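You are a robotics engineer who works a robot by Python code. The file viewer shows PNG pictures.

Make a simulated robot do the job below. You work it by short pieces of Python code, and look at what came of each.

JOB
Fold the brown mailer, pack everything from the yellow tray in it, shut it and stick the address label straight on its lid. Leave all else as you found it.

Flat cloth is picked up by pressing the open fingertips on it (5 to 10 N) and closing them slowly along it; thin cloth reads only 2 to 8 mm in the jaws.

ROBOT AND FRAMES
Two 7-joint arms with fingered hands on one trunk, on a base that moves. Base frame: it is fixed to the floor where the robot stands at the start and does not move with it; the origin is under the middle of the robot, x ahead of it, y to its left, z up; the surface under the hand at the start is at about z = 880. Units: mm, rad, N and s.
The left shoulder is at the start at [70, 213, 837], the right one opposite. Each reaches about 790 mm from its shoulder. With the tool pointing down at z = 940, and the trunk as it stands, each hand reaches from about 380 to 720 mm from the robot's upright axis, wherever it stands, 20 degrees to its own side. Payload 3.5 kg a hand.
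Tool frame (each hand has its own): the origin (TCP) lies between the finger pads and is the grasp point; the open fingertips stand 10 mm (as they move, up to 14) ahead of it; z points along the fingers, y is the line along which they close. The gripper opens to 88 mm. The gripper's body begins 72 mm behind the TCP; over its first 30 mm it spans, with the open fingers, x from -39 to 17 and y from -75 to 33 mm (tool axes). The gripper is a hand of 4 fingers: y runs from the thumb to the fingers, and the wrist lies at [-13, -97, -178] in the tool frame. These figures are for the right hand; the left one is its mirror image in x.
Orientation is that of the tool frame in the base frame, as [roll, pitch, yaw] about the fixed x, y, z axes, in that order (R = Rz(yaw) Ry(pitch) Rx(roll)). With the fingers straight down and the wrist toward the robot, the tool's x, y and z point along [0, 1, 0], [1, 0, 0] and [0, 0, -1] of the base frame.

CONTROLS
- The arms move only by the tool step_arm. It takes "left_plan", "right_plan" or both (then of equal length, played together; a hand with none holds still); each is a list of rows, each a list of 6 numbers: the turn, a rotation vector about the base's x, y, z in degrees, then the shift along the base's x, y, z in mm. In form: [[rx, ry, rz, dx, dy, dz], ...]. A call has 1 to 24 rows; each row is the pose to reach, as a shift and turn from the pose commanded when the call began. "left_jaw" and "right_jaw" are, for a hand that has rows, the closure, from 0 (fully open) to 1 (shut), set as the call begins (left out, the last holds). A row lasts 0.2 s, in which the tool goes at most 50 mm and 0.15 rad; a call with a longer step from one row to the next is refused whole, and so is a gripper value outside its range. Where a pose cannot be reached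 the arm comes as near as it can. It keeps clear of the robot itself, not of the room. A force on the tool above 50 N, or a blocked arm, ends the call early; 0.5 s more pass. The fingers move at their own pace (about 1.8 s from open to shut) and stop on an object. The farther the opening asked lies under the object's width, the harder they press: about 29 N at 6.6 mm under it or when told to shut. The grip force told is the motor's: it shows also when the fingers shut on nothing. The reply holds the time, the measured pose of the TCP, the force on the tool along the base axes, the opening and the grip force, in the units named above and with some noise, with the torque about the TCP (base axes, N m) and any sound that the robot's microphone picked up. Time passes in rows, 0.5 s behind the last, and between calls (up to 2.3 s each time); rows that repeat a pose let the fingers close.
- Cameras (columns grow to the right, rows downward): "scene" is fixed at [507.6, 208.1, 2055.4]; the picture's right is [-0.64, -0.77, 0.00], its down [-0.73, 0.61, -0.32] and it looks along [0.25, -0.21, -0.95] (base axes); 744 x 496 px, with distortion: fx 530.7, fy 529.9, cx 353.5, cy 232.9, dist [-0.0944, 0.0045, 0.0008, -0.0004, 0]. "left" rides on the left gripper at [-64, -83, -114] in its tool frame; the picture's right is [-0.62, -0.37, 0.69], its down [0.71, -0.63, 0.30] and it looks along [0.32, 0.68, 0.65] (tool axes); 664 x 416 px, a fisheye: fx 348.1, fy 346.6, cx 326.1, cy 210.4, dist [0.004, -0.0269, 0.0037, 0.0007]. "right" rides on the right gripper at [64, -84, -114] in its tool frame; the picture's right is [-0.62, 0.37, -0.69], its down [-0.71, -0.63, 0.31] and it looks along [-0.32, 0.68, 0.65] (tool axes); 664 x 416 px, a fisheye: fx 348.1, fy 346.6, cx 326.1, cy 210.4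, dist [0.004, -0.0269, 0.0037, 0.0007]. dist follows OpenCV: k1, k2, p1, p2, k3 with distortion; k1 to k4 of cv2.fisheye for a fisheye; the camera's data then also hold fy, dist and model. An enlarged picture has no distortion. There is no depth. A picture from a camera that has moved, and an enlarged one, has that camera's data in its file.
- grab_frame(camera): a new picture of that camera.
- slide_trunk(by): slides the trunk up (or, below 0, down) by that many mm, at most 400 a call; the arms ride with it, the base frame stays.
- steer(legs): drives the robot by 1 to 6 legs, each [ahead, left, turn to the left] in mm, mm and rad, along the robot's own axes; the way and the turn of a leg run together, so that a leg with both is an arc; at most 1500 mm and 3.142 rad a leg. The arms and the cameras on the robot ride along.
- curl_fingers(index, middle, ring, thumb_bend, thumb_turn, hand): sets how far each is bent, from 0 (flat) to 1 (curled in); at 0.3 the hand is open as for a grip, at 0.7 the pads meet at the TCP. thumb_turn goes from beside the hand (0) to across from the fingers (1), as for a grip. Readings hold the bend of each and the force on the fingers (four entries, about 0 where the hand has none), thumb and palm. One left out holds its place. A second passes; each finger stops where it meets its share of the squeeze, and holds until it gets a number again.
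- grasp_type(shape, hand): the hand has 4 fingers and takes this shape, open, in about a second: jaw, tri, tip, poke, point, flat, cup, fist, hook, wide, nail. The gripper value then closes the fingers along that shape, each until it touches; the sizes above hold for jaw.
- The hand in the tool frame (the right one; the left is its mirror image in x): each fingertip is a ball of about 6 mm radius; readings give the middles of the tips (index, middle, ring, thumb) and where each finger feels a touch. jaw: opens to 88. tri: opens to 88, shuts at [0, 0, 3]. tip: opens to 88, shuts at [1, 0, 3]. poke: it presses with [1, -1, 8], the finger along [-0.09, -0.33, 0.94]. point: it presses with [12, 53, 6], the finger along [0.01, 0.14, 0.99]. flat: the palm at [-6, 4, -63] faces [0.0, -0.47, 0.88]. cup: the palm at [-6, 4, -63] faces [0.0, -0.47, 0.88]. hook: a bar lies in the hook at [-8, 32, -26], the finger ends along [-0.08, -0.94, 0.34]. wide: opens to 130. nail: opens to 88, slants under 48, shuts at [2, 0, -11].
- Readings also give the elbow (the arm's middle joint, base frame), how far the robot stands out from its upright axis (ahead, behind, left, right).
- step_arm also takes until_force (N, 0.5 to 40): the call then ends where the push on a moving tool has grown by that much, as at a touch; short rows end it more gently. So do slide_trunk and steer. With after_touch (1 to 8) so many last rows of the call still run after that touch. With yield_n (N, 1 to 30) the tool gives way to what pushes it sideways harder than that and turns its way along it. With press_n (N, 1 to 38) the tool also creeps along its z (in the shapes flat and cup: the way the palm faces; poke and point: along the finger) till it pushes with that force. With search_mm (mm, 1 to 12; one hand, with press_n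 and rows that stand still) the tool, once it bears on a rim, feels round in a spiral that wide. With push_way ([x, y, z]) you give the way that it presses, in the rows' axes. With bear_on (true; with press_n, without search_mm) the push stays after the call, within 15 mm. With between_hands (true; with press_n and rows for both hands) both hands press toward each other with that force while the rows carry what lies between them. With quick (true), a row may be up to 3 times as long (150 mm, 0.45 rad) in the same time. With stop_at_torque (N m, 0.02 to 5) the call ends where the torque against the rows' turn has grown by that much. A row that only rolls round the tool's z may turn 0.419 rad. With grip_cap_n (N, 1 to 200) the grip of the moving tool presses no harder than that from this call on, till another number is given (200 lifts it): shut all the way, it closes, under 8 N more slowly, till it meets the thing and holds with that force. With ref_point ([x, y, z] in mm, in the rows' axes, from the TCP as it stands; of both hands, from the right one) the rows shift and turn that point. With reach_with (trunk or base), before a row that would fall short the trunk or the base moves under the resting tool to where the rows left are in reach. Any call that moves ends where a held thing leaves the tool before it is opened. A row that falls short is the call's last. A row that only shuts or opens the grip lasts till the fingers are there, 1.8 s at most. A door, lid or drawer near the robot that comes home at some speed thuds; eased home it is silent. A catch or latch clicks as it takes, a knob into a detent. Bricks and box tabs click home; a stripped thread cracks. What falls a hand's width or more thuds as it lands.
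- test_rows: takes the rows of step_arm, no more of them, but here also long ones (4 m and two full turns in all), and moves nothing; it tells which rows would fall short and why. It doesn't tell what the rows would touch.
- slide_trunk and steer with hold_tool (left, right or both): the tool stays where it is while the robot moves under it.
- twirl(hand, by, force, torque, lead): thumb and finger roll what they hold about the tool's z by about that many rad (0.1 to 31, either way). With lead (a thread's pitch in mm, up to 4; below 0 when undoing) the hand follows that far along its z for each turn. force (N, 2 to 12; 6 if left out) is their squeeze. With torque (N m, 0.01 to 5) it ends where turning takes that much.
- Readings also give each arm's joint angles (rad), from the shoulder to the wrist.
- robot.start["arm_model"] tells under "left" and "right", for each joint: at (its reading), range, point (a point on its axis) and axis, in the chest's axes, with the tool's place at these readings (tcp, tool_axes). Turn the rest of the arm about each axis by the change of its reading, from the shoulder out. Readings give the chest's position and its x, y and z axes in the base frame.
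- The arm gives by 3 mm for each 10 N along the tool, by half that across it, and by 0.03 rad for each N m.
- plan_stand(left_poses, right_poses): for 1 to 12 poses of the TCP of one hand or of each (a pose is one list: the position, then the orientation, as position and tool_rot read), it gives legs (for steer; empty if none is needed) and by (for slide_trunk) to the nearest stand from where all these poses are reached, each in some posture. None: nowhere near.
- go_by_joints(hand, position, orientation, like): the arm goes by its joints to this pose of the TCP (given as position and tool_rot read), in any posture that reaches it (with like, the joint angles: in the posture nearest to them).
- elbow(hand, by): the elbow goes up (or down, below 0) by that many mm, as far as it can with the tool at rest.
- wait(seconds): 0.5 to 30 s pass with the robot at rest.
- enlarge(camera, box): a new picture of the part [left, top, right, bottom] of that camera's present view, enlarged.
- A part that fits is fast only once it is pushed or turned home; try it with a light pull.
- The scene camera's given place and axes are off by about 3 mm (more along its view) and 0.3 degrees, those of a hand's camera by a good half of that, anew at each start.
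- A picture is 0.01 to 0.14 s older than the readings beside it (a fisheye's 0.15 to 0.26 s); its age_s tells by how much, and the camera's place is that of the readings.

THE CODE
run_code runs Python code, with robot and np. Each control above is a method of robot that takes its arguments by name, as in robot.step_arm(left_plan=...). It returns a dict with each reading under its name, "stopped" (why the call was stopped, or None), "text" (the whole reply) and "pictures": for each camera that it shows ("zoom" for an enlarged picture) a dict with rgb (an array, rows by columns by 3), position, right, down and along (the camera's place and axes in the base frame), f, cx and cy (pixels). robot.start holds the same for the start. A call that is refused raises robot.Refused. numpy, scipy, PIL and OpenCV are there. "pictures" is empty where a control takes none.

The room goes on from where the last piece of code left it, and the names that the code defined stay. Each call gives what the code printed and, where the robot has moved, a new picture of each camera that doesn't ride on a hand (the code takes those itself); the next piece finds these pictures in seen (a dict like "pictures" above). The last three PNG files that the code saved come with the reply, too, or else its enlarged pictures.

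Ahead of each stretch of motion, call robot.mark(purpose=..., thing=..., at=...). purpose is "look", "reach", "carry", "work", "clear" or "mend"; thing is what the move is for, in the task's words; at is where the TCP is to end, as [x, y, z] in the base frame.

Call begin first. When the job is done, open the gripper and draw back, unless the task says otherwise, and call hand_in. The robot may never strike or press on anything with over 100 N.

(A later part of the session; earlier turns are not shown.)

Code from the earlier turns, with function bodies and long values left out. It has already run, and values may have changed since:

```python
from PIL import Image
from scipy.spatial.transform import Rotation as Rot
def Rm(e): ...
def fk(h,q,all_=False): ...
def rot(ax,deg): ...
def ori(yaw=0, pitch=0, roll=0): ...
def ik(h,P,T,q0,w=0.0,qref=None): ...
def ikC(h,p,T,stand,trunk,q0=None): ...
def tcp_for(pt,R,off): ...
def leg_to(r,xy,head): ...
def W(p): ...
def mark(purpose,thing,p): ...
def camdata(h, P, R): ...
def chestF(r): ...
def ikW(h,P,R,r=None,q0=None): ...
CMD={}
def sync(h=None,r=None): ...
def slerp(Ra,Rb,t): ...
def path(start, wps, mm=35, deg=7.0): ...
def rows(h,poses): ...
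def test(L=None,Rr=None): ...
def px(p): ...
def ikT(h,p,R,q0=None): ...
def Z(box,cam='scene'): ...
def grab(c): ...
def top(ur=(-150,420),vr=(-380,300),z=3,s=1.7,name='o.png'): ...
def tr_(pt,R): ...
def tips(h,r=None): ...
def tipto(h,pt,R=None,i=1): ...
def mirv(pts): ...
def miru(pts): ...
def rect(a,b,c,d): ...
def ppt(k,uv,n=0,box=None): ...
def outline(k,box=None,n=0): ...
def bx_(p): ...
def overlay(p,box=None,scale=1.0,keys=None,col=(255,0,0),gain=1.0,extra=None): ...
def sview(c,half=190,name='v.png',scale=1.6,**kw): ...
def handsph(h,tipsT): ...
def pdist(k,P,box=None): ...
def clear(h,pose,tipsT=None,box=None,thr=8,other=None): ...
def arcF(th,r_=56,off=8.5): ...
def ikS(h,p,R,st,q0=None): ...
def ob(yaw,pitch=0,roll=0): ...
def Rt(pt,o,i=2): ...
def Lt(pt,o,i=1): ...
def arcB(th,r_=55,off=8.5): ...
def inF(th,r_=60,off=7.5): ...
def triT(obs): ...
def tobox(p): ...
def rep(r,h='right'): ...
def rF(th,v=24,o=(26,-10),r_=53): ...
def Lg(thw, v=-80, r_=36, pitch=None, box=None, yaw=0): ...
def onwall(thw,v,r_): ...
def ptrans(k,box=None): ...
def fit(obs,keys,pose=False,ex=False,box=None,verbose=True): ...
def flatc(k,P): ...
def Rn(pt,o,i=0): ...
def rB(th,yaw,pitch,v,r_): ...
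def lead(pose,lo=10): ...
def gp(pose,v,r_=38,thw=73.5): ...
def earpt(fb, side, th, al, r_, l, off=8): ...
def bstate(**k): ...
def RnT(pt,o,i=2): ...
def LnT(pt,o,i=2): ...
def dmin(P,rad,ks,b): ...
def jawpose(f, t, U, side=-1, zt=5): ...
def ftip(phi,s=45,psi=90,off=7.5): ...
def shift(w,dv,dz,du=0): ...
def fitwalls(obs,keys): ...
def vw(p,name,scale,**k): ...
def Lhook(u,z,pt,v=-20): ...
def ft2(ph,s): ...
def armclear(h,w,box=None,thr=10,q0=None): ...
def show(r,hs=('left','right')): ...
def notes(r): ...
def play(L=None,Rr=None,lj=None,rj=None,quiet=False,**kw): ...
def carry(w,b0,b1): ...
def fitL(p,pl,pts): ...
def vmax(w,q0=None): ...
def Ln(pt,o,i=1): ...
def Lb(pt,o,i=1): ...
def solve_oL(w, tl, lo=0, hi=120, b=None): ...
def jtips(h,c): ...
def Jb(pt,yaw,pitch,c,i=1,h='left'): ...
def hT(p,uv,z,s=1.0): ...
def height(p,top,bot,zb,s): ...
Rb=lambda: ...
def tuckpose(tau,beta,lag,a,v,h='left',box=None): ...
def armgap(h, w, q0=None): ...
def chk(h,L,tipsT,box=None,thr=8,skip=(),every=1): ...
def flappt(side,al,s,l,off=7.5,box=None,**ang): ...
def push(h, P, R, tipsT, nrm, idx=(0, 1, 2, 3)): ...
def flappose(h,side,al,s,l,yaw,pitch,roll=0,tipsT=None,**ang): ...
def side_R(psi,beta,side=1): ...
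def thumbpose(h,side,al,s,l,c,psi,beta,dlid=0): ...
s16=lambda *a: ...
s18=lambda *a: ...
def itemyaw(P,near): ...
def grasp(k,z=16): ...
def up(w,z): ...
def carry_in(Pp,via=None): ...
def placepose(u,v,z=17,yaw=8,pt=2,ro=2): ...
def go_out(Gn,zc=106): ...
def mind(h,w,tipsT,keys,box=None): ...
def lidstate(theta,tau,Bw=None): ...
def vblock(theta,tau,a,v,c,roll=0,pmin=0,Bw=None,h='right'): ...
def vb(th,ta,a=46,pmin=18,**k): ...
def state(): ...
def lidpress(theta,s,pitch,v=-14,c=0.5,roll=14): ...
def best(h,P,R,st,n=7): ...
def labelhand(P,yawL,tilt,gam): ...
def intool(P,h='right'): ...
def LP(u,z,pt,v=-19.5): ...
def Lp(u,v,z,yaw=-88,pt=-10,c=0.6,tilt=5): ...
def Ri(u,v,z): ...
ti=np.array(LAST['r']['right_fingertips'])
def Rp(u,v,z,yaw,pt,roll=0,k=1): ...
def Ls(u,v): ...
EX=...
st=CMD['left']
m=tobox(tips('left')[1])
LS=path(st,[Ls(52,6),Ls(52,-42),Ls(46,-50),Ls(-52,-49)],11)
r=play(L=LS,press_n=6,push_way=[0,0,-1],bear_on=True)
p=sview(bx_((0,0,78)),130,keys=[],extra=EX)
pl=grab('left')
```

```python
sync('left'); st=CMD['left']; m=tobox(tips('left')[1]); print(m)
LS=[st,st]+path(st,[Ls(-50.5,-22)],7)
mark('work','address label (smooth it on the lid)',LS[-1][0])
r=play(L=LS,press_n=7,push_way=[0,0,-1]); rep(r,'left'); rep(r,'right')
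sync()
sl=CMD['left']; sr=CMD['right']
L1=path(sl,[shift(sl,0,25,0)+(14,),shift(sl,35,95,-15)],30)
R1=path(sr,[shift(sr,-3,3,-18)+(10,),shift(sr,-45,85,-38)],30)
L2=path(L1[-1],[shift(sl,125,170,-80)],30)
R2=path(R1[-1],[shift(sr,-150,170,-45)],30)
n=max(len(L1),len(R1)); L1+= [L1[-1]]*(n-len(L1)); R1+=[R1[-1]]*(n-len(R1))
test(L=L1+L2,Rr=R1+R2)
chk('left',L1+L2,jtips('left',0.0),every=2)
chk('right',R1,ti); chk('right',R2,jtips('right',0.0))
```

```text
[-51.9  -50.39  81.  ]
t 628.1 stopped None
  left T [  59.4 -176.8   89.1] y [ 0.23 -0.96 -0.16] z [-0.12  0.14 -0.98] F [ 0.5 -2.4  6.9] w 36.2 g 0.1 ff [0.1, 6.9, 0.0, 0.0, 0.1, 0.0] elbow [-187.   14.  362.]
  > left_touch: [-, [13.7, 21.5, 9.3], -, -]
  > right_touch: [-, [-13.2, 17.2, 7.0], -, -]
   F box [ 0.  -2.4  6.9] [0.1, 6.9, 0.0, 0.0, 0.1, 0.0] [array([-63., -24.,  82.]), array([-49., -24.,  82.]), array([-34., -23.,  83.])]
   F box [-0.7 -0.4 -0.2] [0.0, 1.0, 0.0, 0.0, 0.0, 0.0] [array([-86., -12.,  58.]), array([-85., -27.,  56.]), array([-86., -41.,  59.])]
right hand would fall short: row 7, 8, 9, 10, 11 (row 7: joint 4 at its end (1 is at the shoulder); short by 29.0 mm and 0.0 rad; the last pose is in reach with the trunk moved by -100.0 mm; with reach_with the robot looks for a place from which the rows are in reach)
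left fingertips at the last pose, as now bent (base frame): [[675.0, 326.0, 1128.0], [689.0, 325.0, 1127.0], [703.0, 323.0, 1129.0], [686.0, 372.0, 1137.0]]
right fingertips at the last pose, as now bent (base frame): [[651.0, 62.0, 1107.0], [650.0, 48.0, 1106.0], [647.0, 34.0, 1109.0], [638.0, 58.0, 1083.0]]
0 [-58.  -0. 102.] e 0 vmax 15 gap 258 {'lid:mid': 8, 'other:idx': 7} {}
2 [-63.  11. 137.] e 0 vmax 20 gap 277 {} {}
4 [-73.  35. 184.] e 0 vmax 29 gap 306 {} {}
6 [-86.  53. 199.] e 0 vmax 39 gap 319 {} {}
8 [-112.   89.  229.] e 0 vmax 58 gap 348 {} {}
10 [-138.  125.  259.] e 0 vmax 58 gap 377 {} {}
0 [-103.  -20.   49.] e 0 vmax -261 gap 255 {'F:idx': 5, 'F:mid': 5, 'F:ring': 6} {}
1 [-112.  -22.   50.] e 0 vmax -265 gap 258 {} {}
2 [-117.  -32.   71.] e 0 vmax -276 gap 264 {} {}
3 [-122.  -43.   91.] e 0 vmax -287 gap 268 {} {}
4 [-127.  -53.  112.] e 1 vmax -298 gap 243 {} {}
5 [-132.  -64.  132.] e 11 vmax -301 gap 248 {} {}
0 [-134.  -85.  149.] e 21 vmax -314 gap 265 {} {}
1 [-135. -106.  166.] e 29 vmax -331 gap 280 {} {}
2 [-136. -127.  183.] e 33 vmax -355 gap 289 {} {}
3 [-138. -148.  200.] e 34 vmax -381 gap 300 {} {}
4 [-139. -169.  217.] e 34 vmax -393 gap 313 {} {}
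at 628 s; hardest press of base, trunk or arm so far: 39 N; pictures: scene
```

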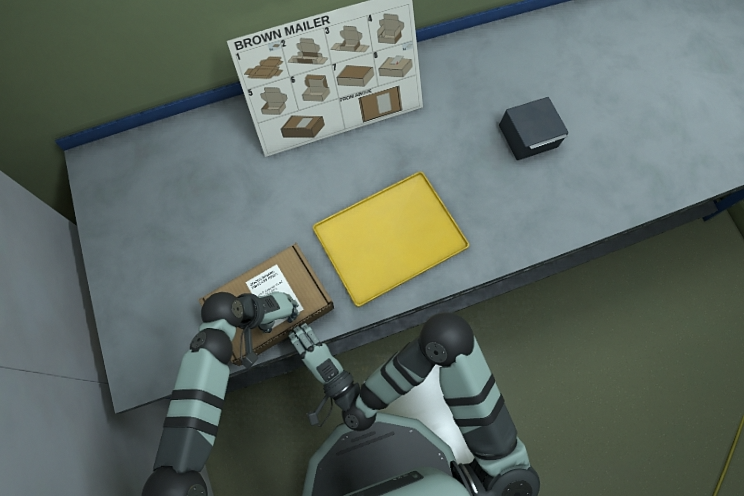

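```python
for du1,du2,yw,pt in [(-18,-5,5,55),(-18,10,10,50),(-16,20,15,45)]:
    R1=path(sr,[shift(sr,-3,3,-16)+(10,),(shift(sr,-45,85,du1)[0],ob(5,(63+pt)/2))],30)
    R2=path(R1[-1],[(shift(sr,-170,175,du2)[0],ob(yw,pt))],36)
    t=robot.test_rows(right_plan=rows('right',R1+R2)); print(du1,du2,yw,pt,len(R1),len(R2),t['text'].split('\n')[0][:170])
    if 'every row' in t['text']: break
chk('right',R1,ti); chk('right',R2,jtips('right',0.0))
print(len(L1),len(L2))
```

```text
-18 -5 5 55 6 5 right hand would fall short: row 10, 11 (row 10: joint 4, 5, 7 at its end (1 is at the shoulder); short by 22.0 mm and 0.017 rad; another posture of the arm reaches the l
-18 10 10 50 6 5 right hand would fall short: row 9, 10, 11 (row 9: joint 3, 7 at its end (1 is at the shoulder); short by 12.0 mm and 0.017 rad; another posture of the arm reaches the la
-16 20 15 45 6 5 right hand would fall short: row 8, 9, 10, 11 (row 8: joint 7 at its end (1 is at the shoulder); short by 9.0 mm and 0.017 rad; another posture of the arm reaches the las
0 [-102.  -20.   49.] e 0 vmax -261 gap 255 {'F:idx': 4, 'F:mid': 4, 'F:ring': 5, 'other:mid': 8} {}
1 [-110.  -22.   50.] e 0 vmax -264 gap 258 {} {}
2 [-110.  -32.   71.] e 0 vmax -274 gap 262 {} {}
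3 [-110.  -43.   91.] e 0 vmax -284 gap 254 {} {}
4 [-110.  -53.  112.] e 0 vmax -294 gap 244 {} {}
5 [-110.  -64.  132.] e 0 vmax -304 gap 236 {} {}
0 [-103.  -89.  150.] e 0 vmax -331 gap 242 {} {}
1 [ -96. -114.  168.] e 4 vmax -355 gap 251 {} {}
2 [ -89. -139.  186.] e 24 vmax -364 gap 263 {} {}
3 [ -81. -164.  204.] e 44 vmax -373 gap 278 {} {}
4 [ -74. -189.  222.] e 65 vmax -382 gap 295 {} {}
6 5
at 628 s; hardest press of base, trunk or arm so far: 39 N; pictures: scene
```

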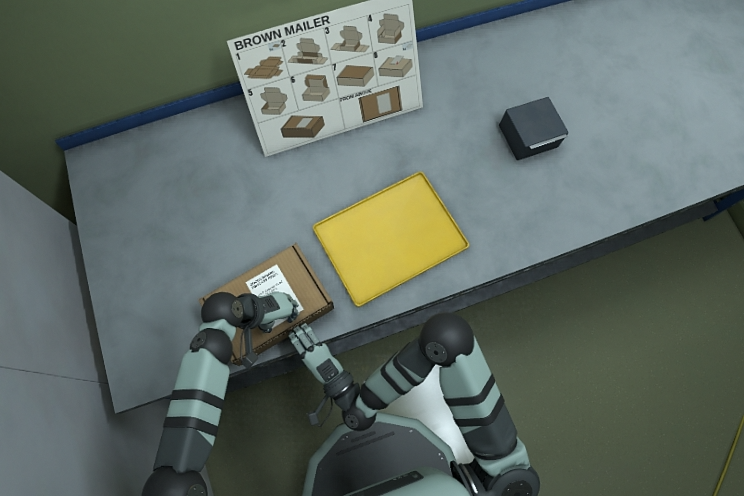

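```python
res=[]
for yw in (-15,-5,5,15):
  for pt in (55,65,75):
    for ro in (-15,0,15):
      Re=ob(yw,pt,ro)
      R1=path(sr,[shift(sr,-3,3,-16)+(10,),(shift(sr,-45,85,-16)[0],slerp(sr[1],Re,0.45))],30)
      R2=path(R1[-1],[(shift(sr,-165,175,5)[0],Re)],36)
      t=robot.test_rows(right_plan=rows('right',R1+R2))
      if 'every row' in t['text']: res.append((np.degrees(Rot.from_matrix(Re@sr[1].T).magnitude()).round(0),yw,pt,ro))
print(sorted(res))
```

```text
[(np.float64(2.0), 5, 65, 0), (np.float64(10.0), -5, 65, 0), (np.float64(12.0), 5, 75, 0), (np.float64(13.0), -5, 55, 0), (np.float64(15.0), 5, 65, -15), (np.float64(16.0), -5, 75, 0), (np.float64(16.0), 15, 75, 0), (np.float64(18.0), -5, 65, -15), (np.float64(18.0), -5, 65, 15), (np.float64(19.0), -5, 55, 15), (np.float64(19.0), 5, 75, -15), (np.float64(19.0), 5, 75, 15), (np.float64(20.0), -15, 65, 0), (np.float64(20.0), -5, 55, -15), (np.float64(21.0), -5, 75, -15), (np.float64(21.0), 15, 75, 15), (np.float64(22.0), -15, 55, 0), (np.float64(22.0), -5, 75, 15), (np.float64(22.0), 15, 75, -15), (np.float64(23.0), -15, 75, 0), (np.float64(25.0), -15, 55, 15), (np.float64(25.0), -15, 65, -15), (np.float64(25.0), -15, 65, 15), (np.float64(27.0), -15, 55, -15), (np.float64(27.0), -15, 75, -15), (np.float64(29.0), -15, 75, 15)]
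at 628 s; hardest press of base, trunk or arm so far: 39 N; pictures: scene
```

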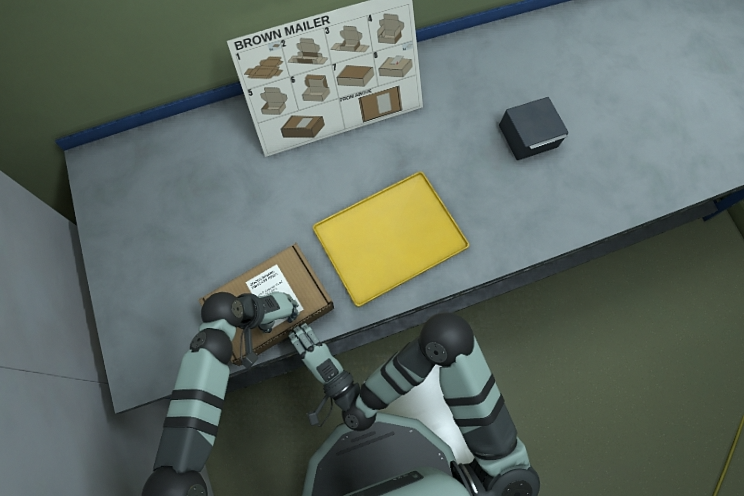

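```python
Re=ob(5,65,0)
R1=path(sr,[shift(sr,-3,3,-16)+(10,),(shift(sr,-45,85,-16)[0],slerp(sr[1],Re,0.45))],30)
R2=path(R1[-1],[(shift(sr,-165,175,5)[0],Re)],30)
L1=path(sl,[shift(sl,0,28,0)+(14,),shift(sl,35,110,-15)],25)
L2=path(L1[-1],[shift(sl,150,180,-90)],32)
print(len(L1),len(R1),len(L2),len(R2))
n=max(len(L1),len(R1)); L1+= [L1[-1]]*(n-len(L1)); R1+=[R1[-1]]*(n-len(R1))
t=test(L=L1+L2,Rr=R1+R2); assert 'fall short' not in t['text']
mark('clear','mailer',L2[-1][0])
r=play(L=L1,Rr=R1,quiet=True)
pr1=grab('right')
if not r['stopped']:
    r=play(L=L2,Rr=R2,lj=0.0,rj=0.0)
p=sview(bx_((0,0,78)),130,keys=[])
pr=grab('right'); vw(pr1,'r.png',1.8,keys=[])
pl=grab('left'); vw(pl,'l.png',1.8,keys=[])
```

```text
6 6 5 6
every row is in reach
left fingertips at the last pose, as now bent (base frame): [[669.0, 352.0, 1138.0], [683.0, 351.0, 1137.0], [697.0, 349.0, 1139.0], [679.0, 399.0, 1147.0]]
right fingertips at the last pose, as now bent (base frame): [[698.0, 40.0, 1112.0], [697.0, 26.0, 1111.0], [694.0, 12.0, 1114.0], [686.0, 36.0, 1088.0]]
   dev left [ 0.8  3.9 -6.1]
   dev left [-1.9  2.5 -4. ]
   dev right [-0.5  2.7 -1.1]
t 633.8 stopped None
  left T [-62.3 -46.8 265.1] y [ 0.23 -0.96 -0.17] z [-0.12  0.14 -0.98] F [-0.1 -0.4  0.3] w 87.0 g 0.0 ff [0.0, 0.0, 0.0, 0.0, 0.0, 0.0] elbow [-290.   38.  406.]
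  right T [  67.4 -359.5  221. ] y [0.41 0.13 0.9 ] z [ 0.86  0.26 -0.43] F [-0.2  0.5 -0.2] w 81.5 g 0.1 ff [0.0, 0.1, 0.1, 0.0, 0.0, 0.0] elbow [-162. -699.  142.]
at 635 s; hardest press of base, trunk or arm so far: 39 N; pictures: scene, v.png, r.png, l.png
```

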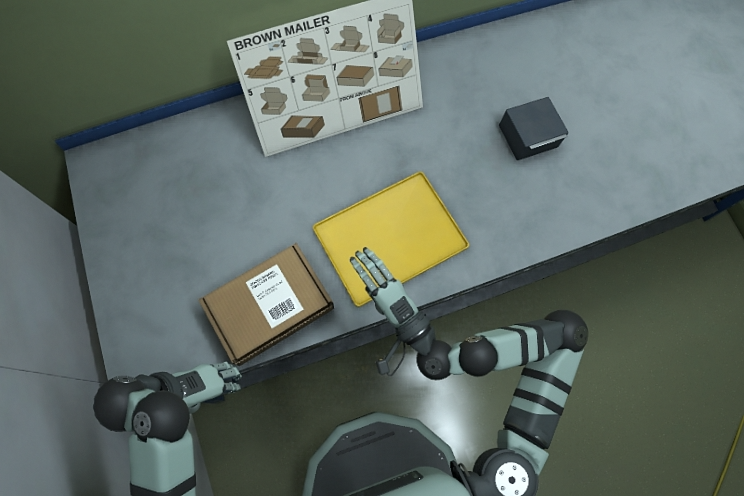

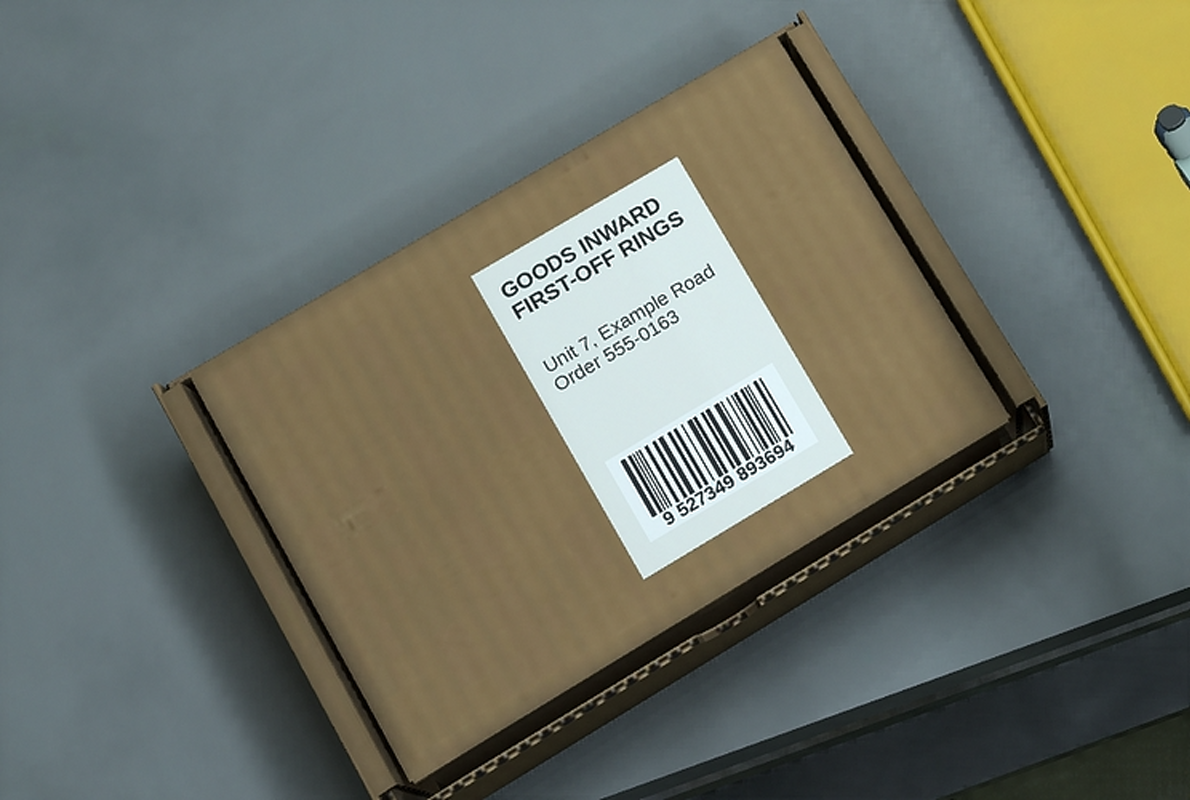

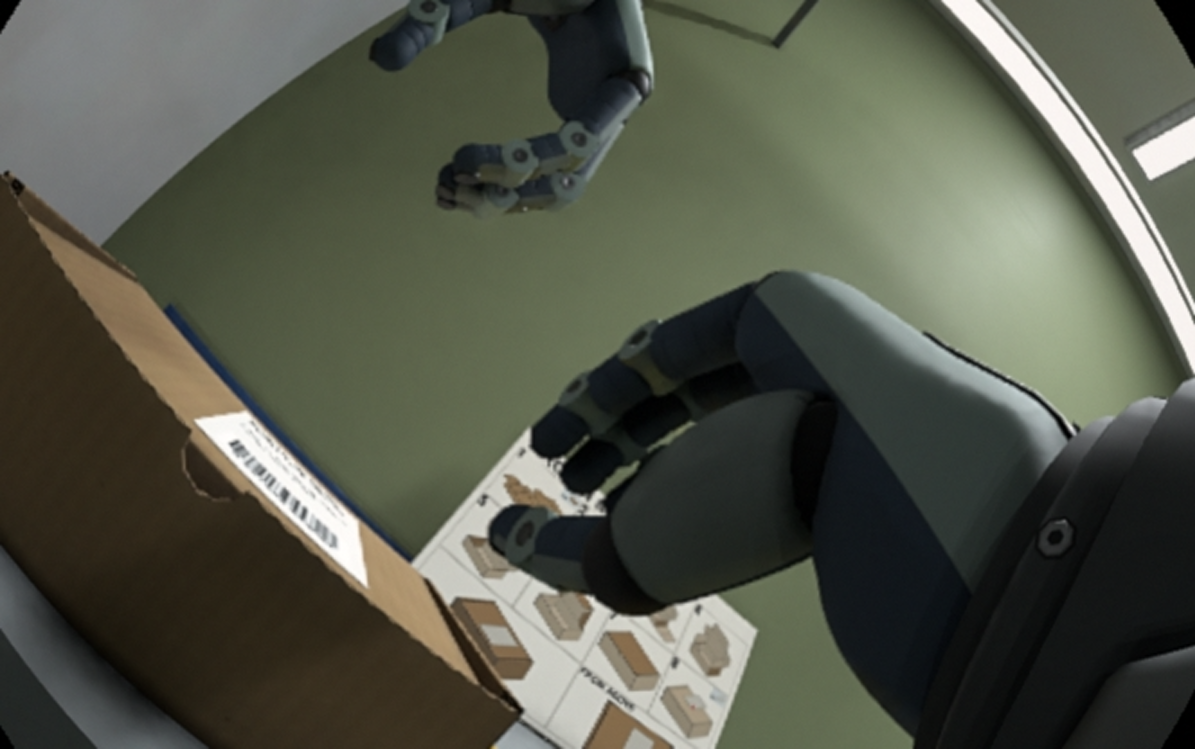

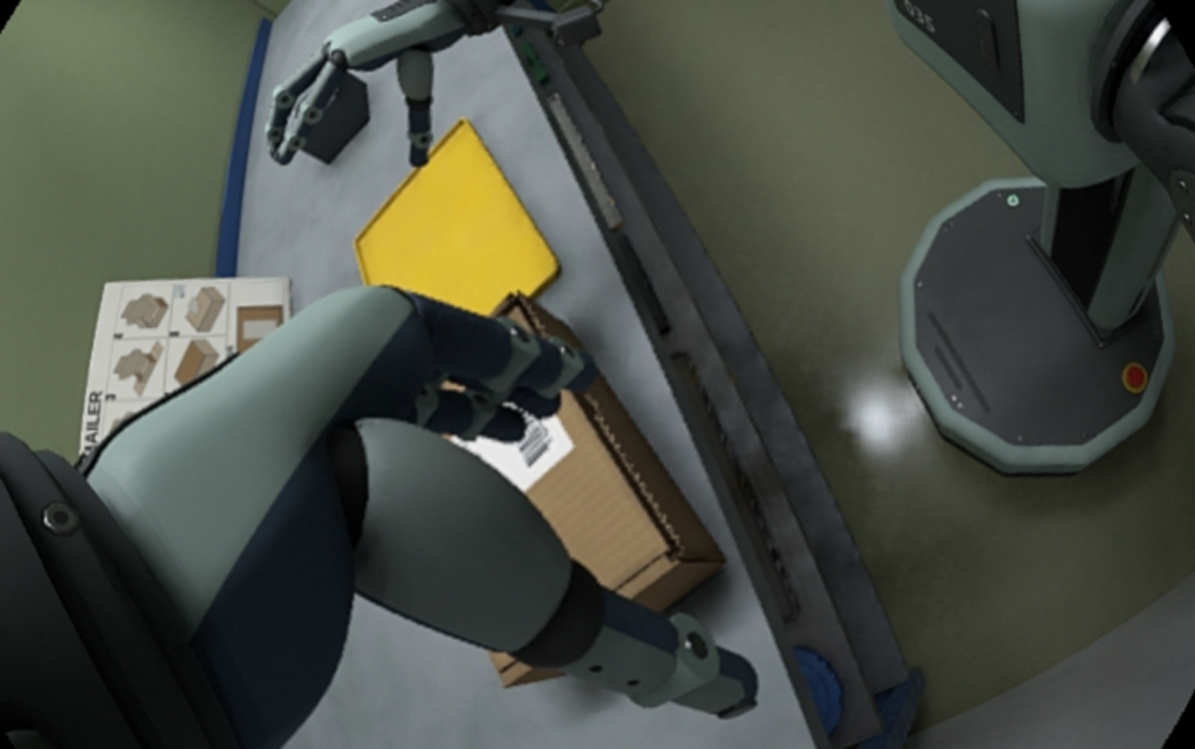

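```python
def hp(uv,z): return hT(p,uv,z,1.6)
lab=[hp(*a) for a in [((471,275),77.5),((678,157),77.5),((854,453),76),((644,579),76)]]
lid=[hp(*a) for a in [((186,381),77.5),((779,37),77.5),((1009,421),75.5),((412,782),75.5)]]
def ang(a,b): d=b-a; return np.degrees(np.arctan2(d[1],d[0]))
print('label edges',[round(ang(lab[i],lab[(i+1)%4]),1) for i in range(4)])
print('lid edges  ',[round(ang(lid[i],lid[(i+1)%4]),1) for i in range(4)])
print('label centre - lid centre',(tobox(np.mean(lab,0))-tobox(np.mean(lid,0))).round(1), 'lid T',np.round(lid,0))
a=robot.start['pictures']['scene']['rgb']; b=grab('scene')['rgb']
Image.fromarray(np.hstack([a,b])).save('cmp.png')
z=Z([222,0,432,160]); Image.fromarray(z['rgb']).resize((1260,960)).save('card.png')
z=Z([480,85,600,165]); Image.fromarray(z['rgb']).save('disp.png')
```

```text
label edges [np.float64(-78.5), np.float64(-167.9), np.float64(101.9), np.float64(12.1)]
lid edges   [np.float64(-77.8), np.float64(-168.3), np.float64(101.9), np.float64(13.1)]
label centre - lid centre [ -0.5 -22.4   0.2] lid T [[ 165.  -39.   78.]
 [ 212. -253.   78.]
 [  65. -284.   76.]
 [  20.  -73.   76.]]
at 639 s; hardest press of base, trunk or arm so far: 39 N; pictures: cmp.png, card.png, disp.png
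```

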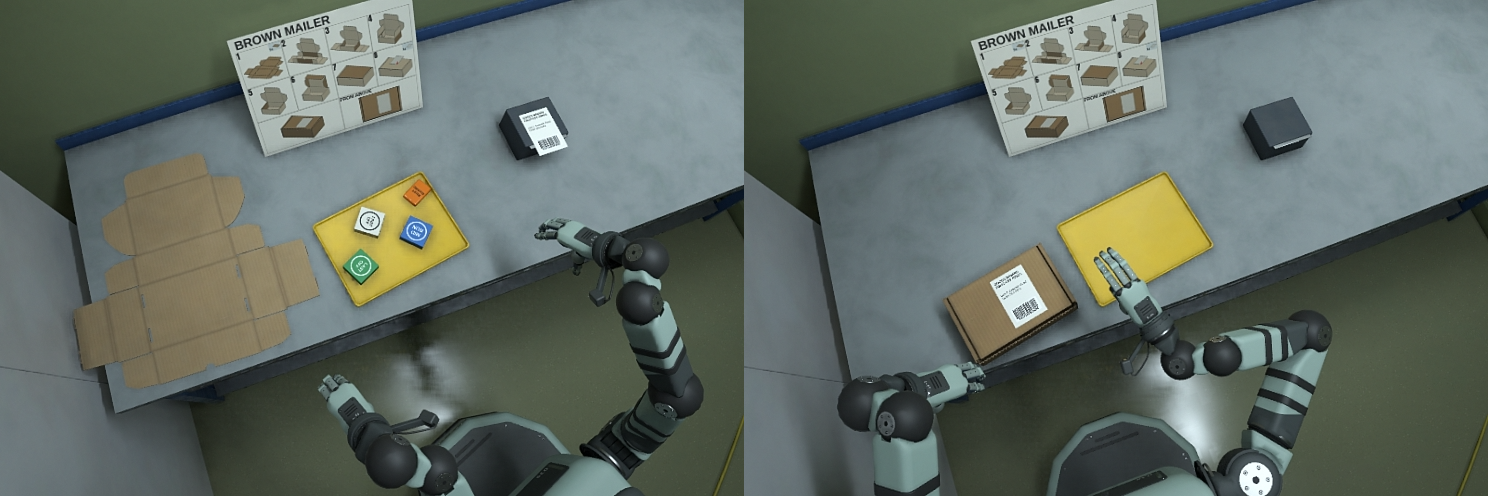

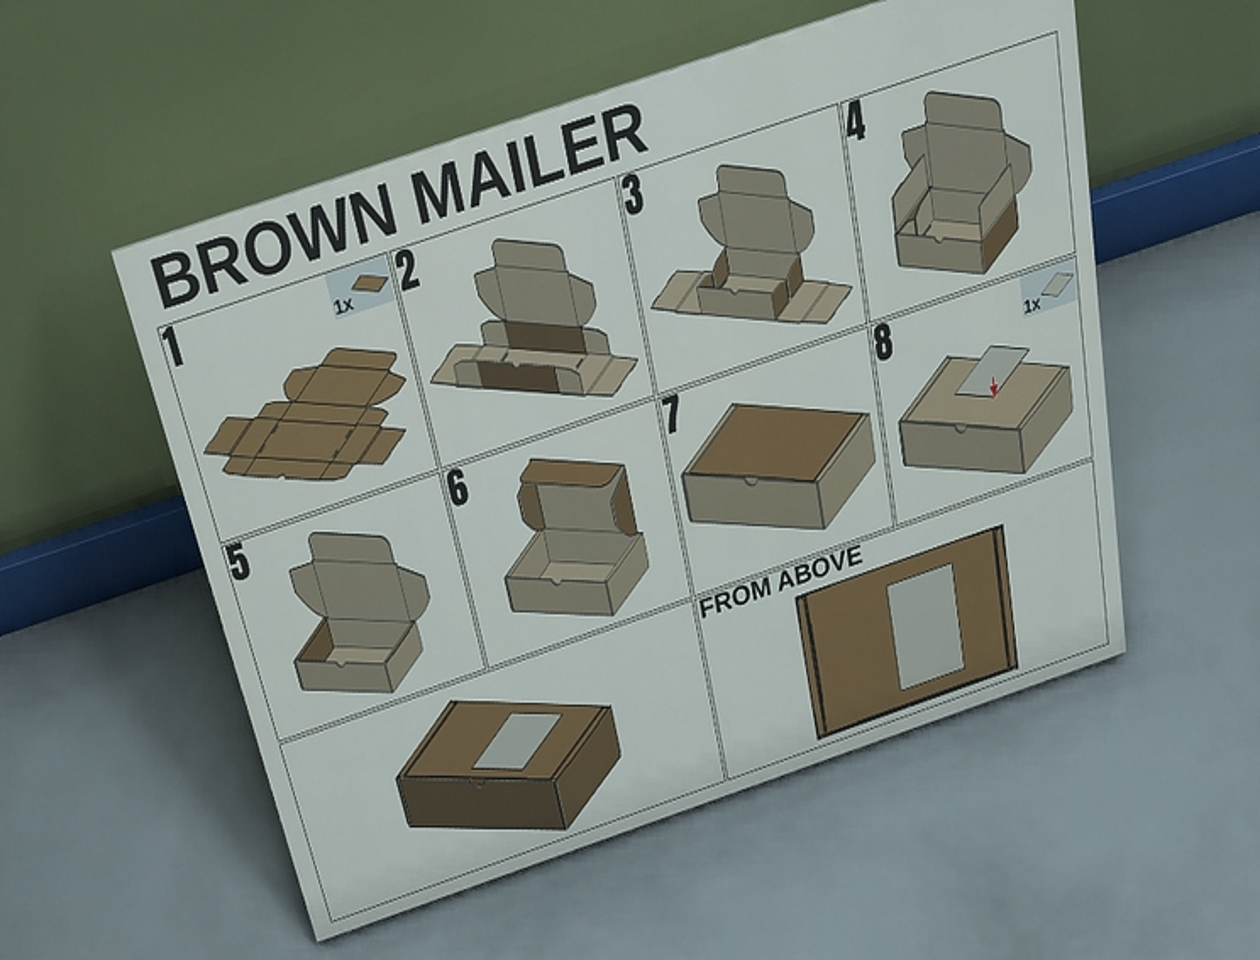

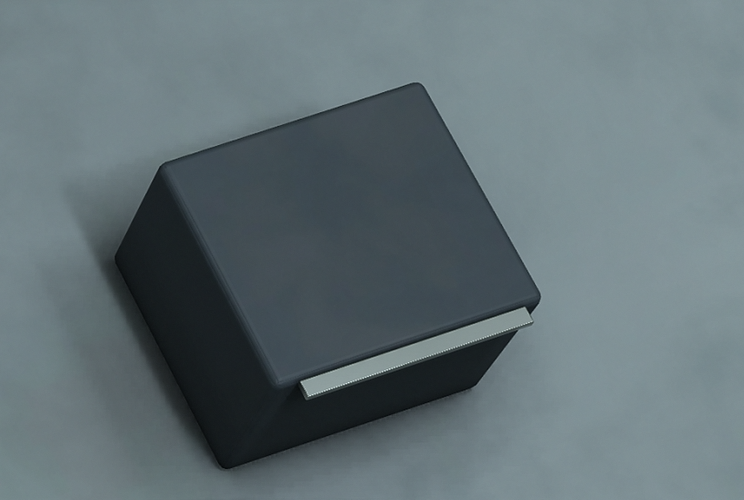

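Request:
hand_in()

```text
Handed in.
```

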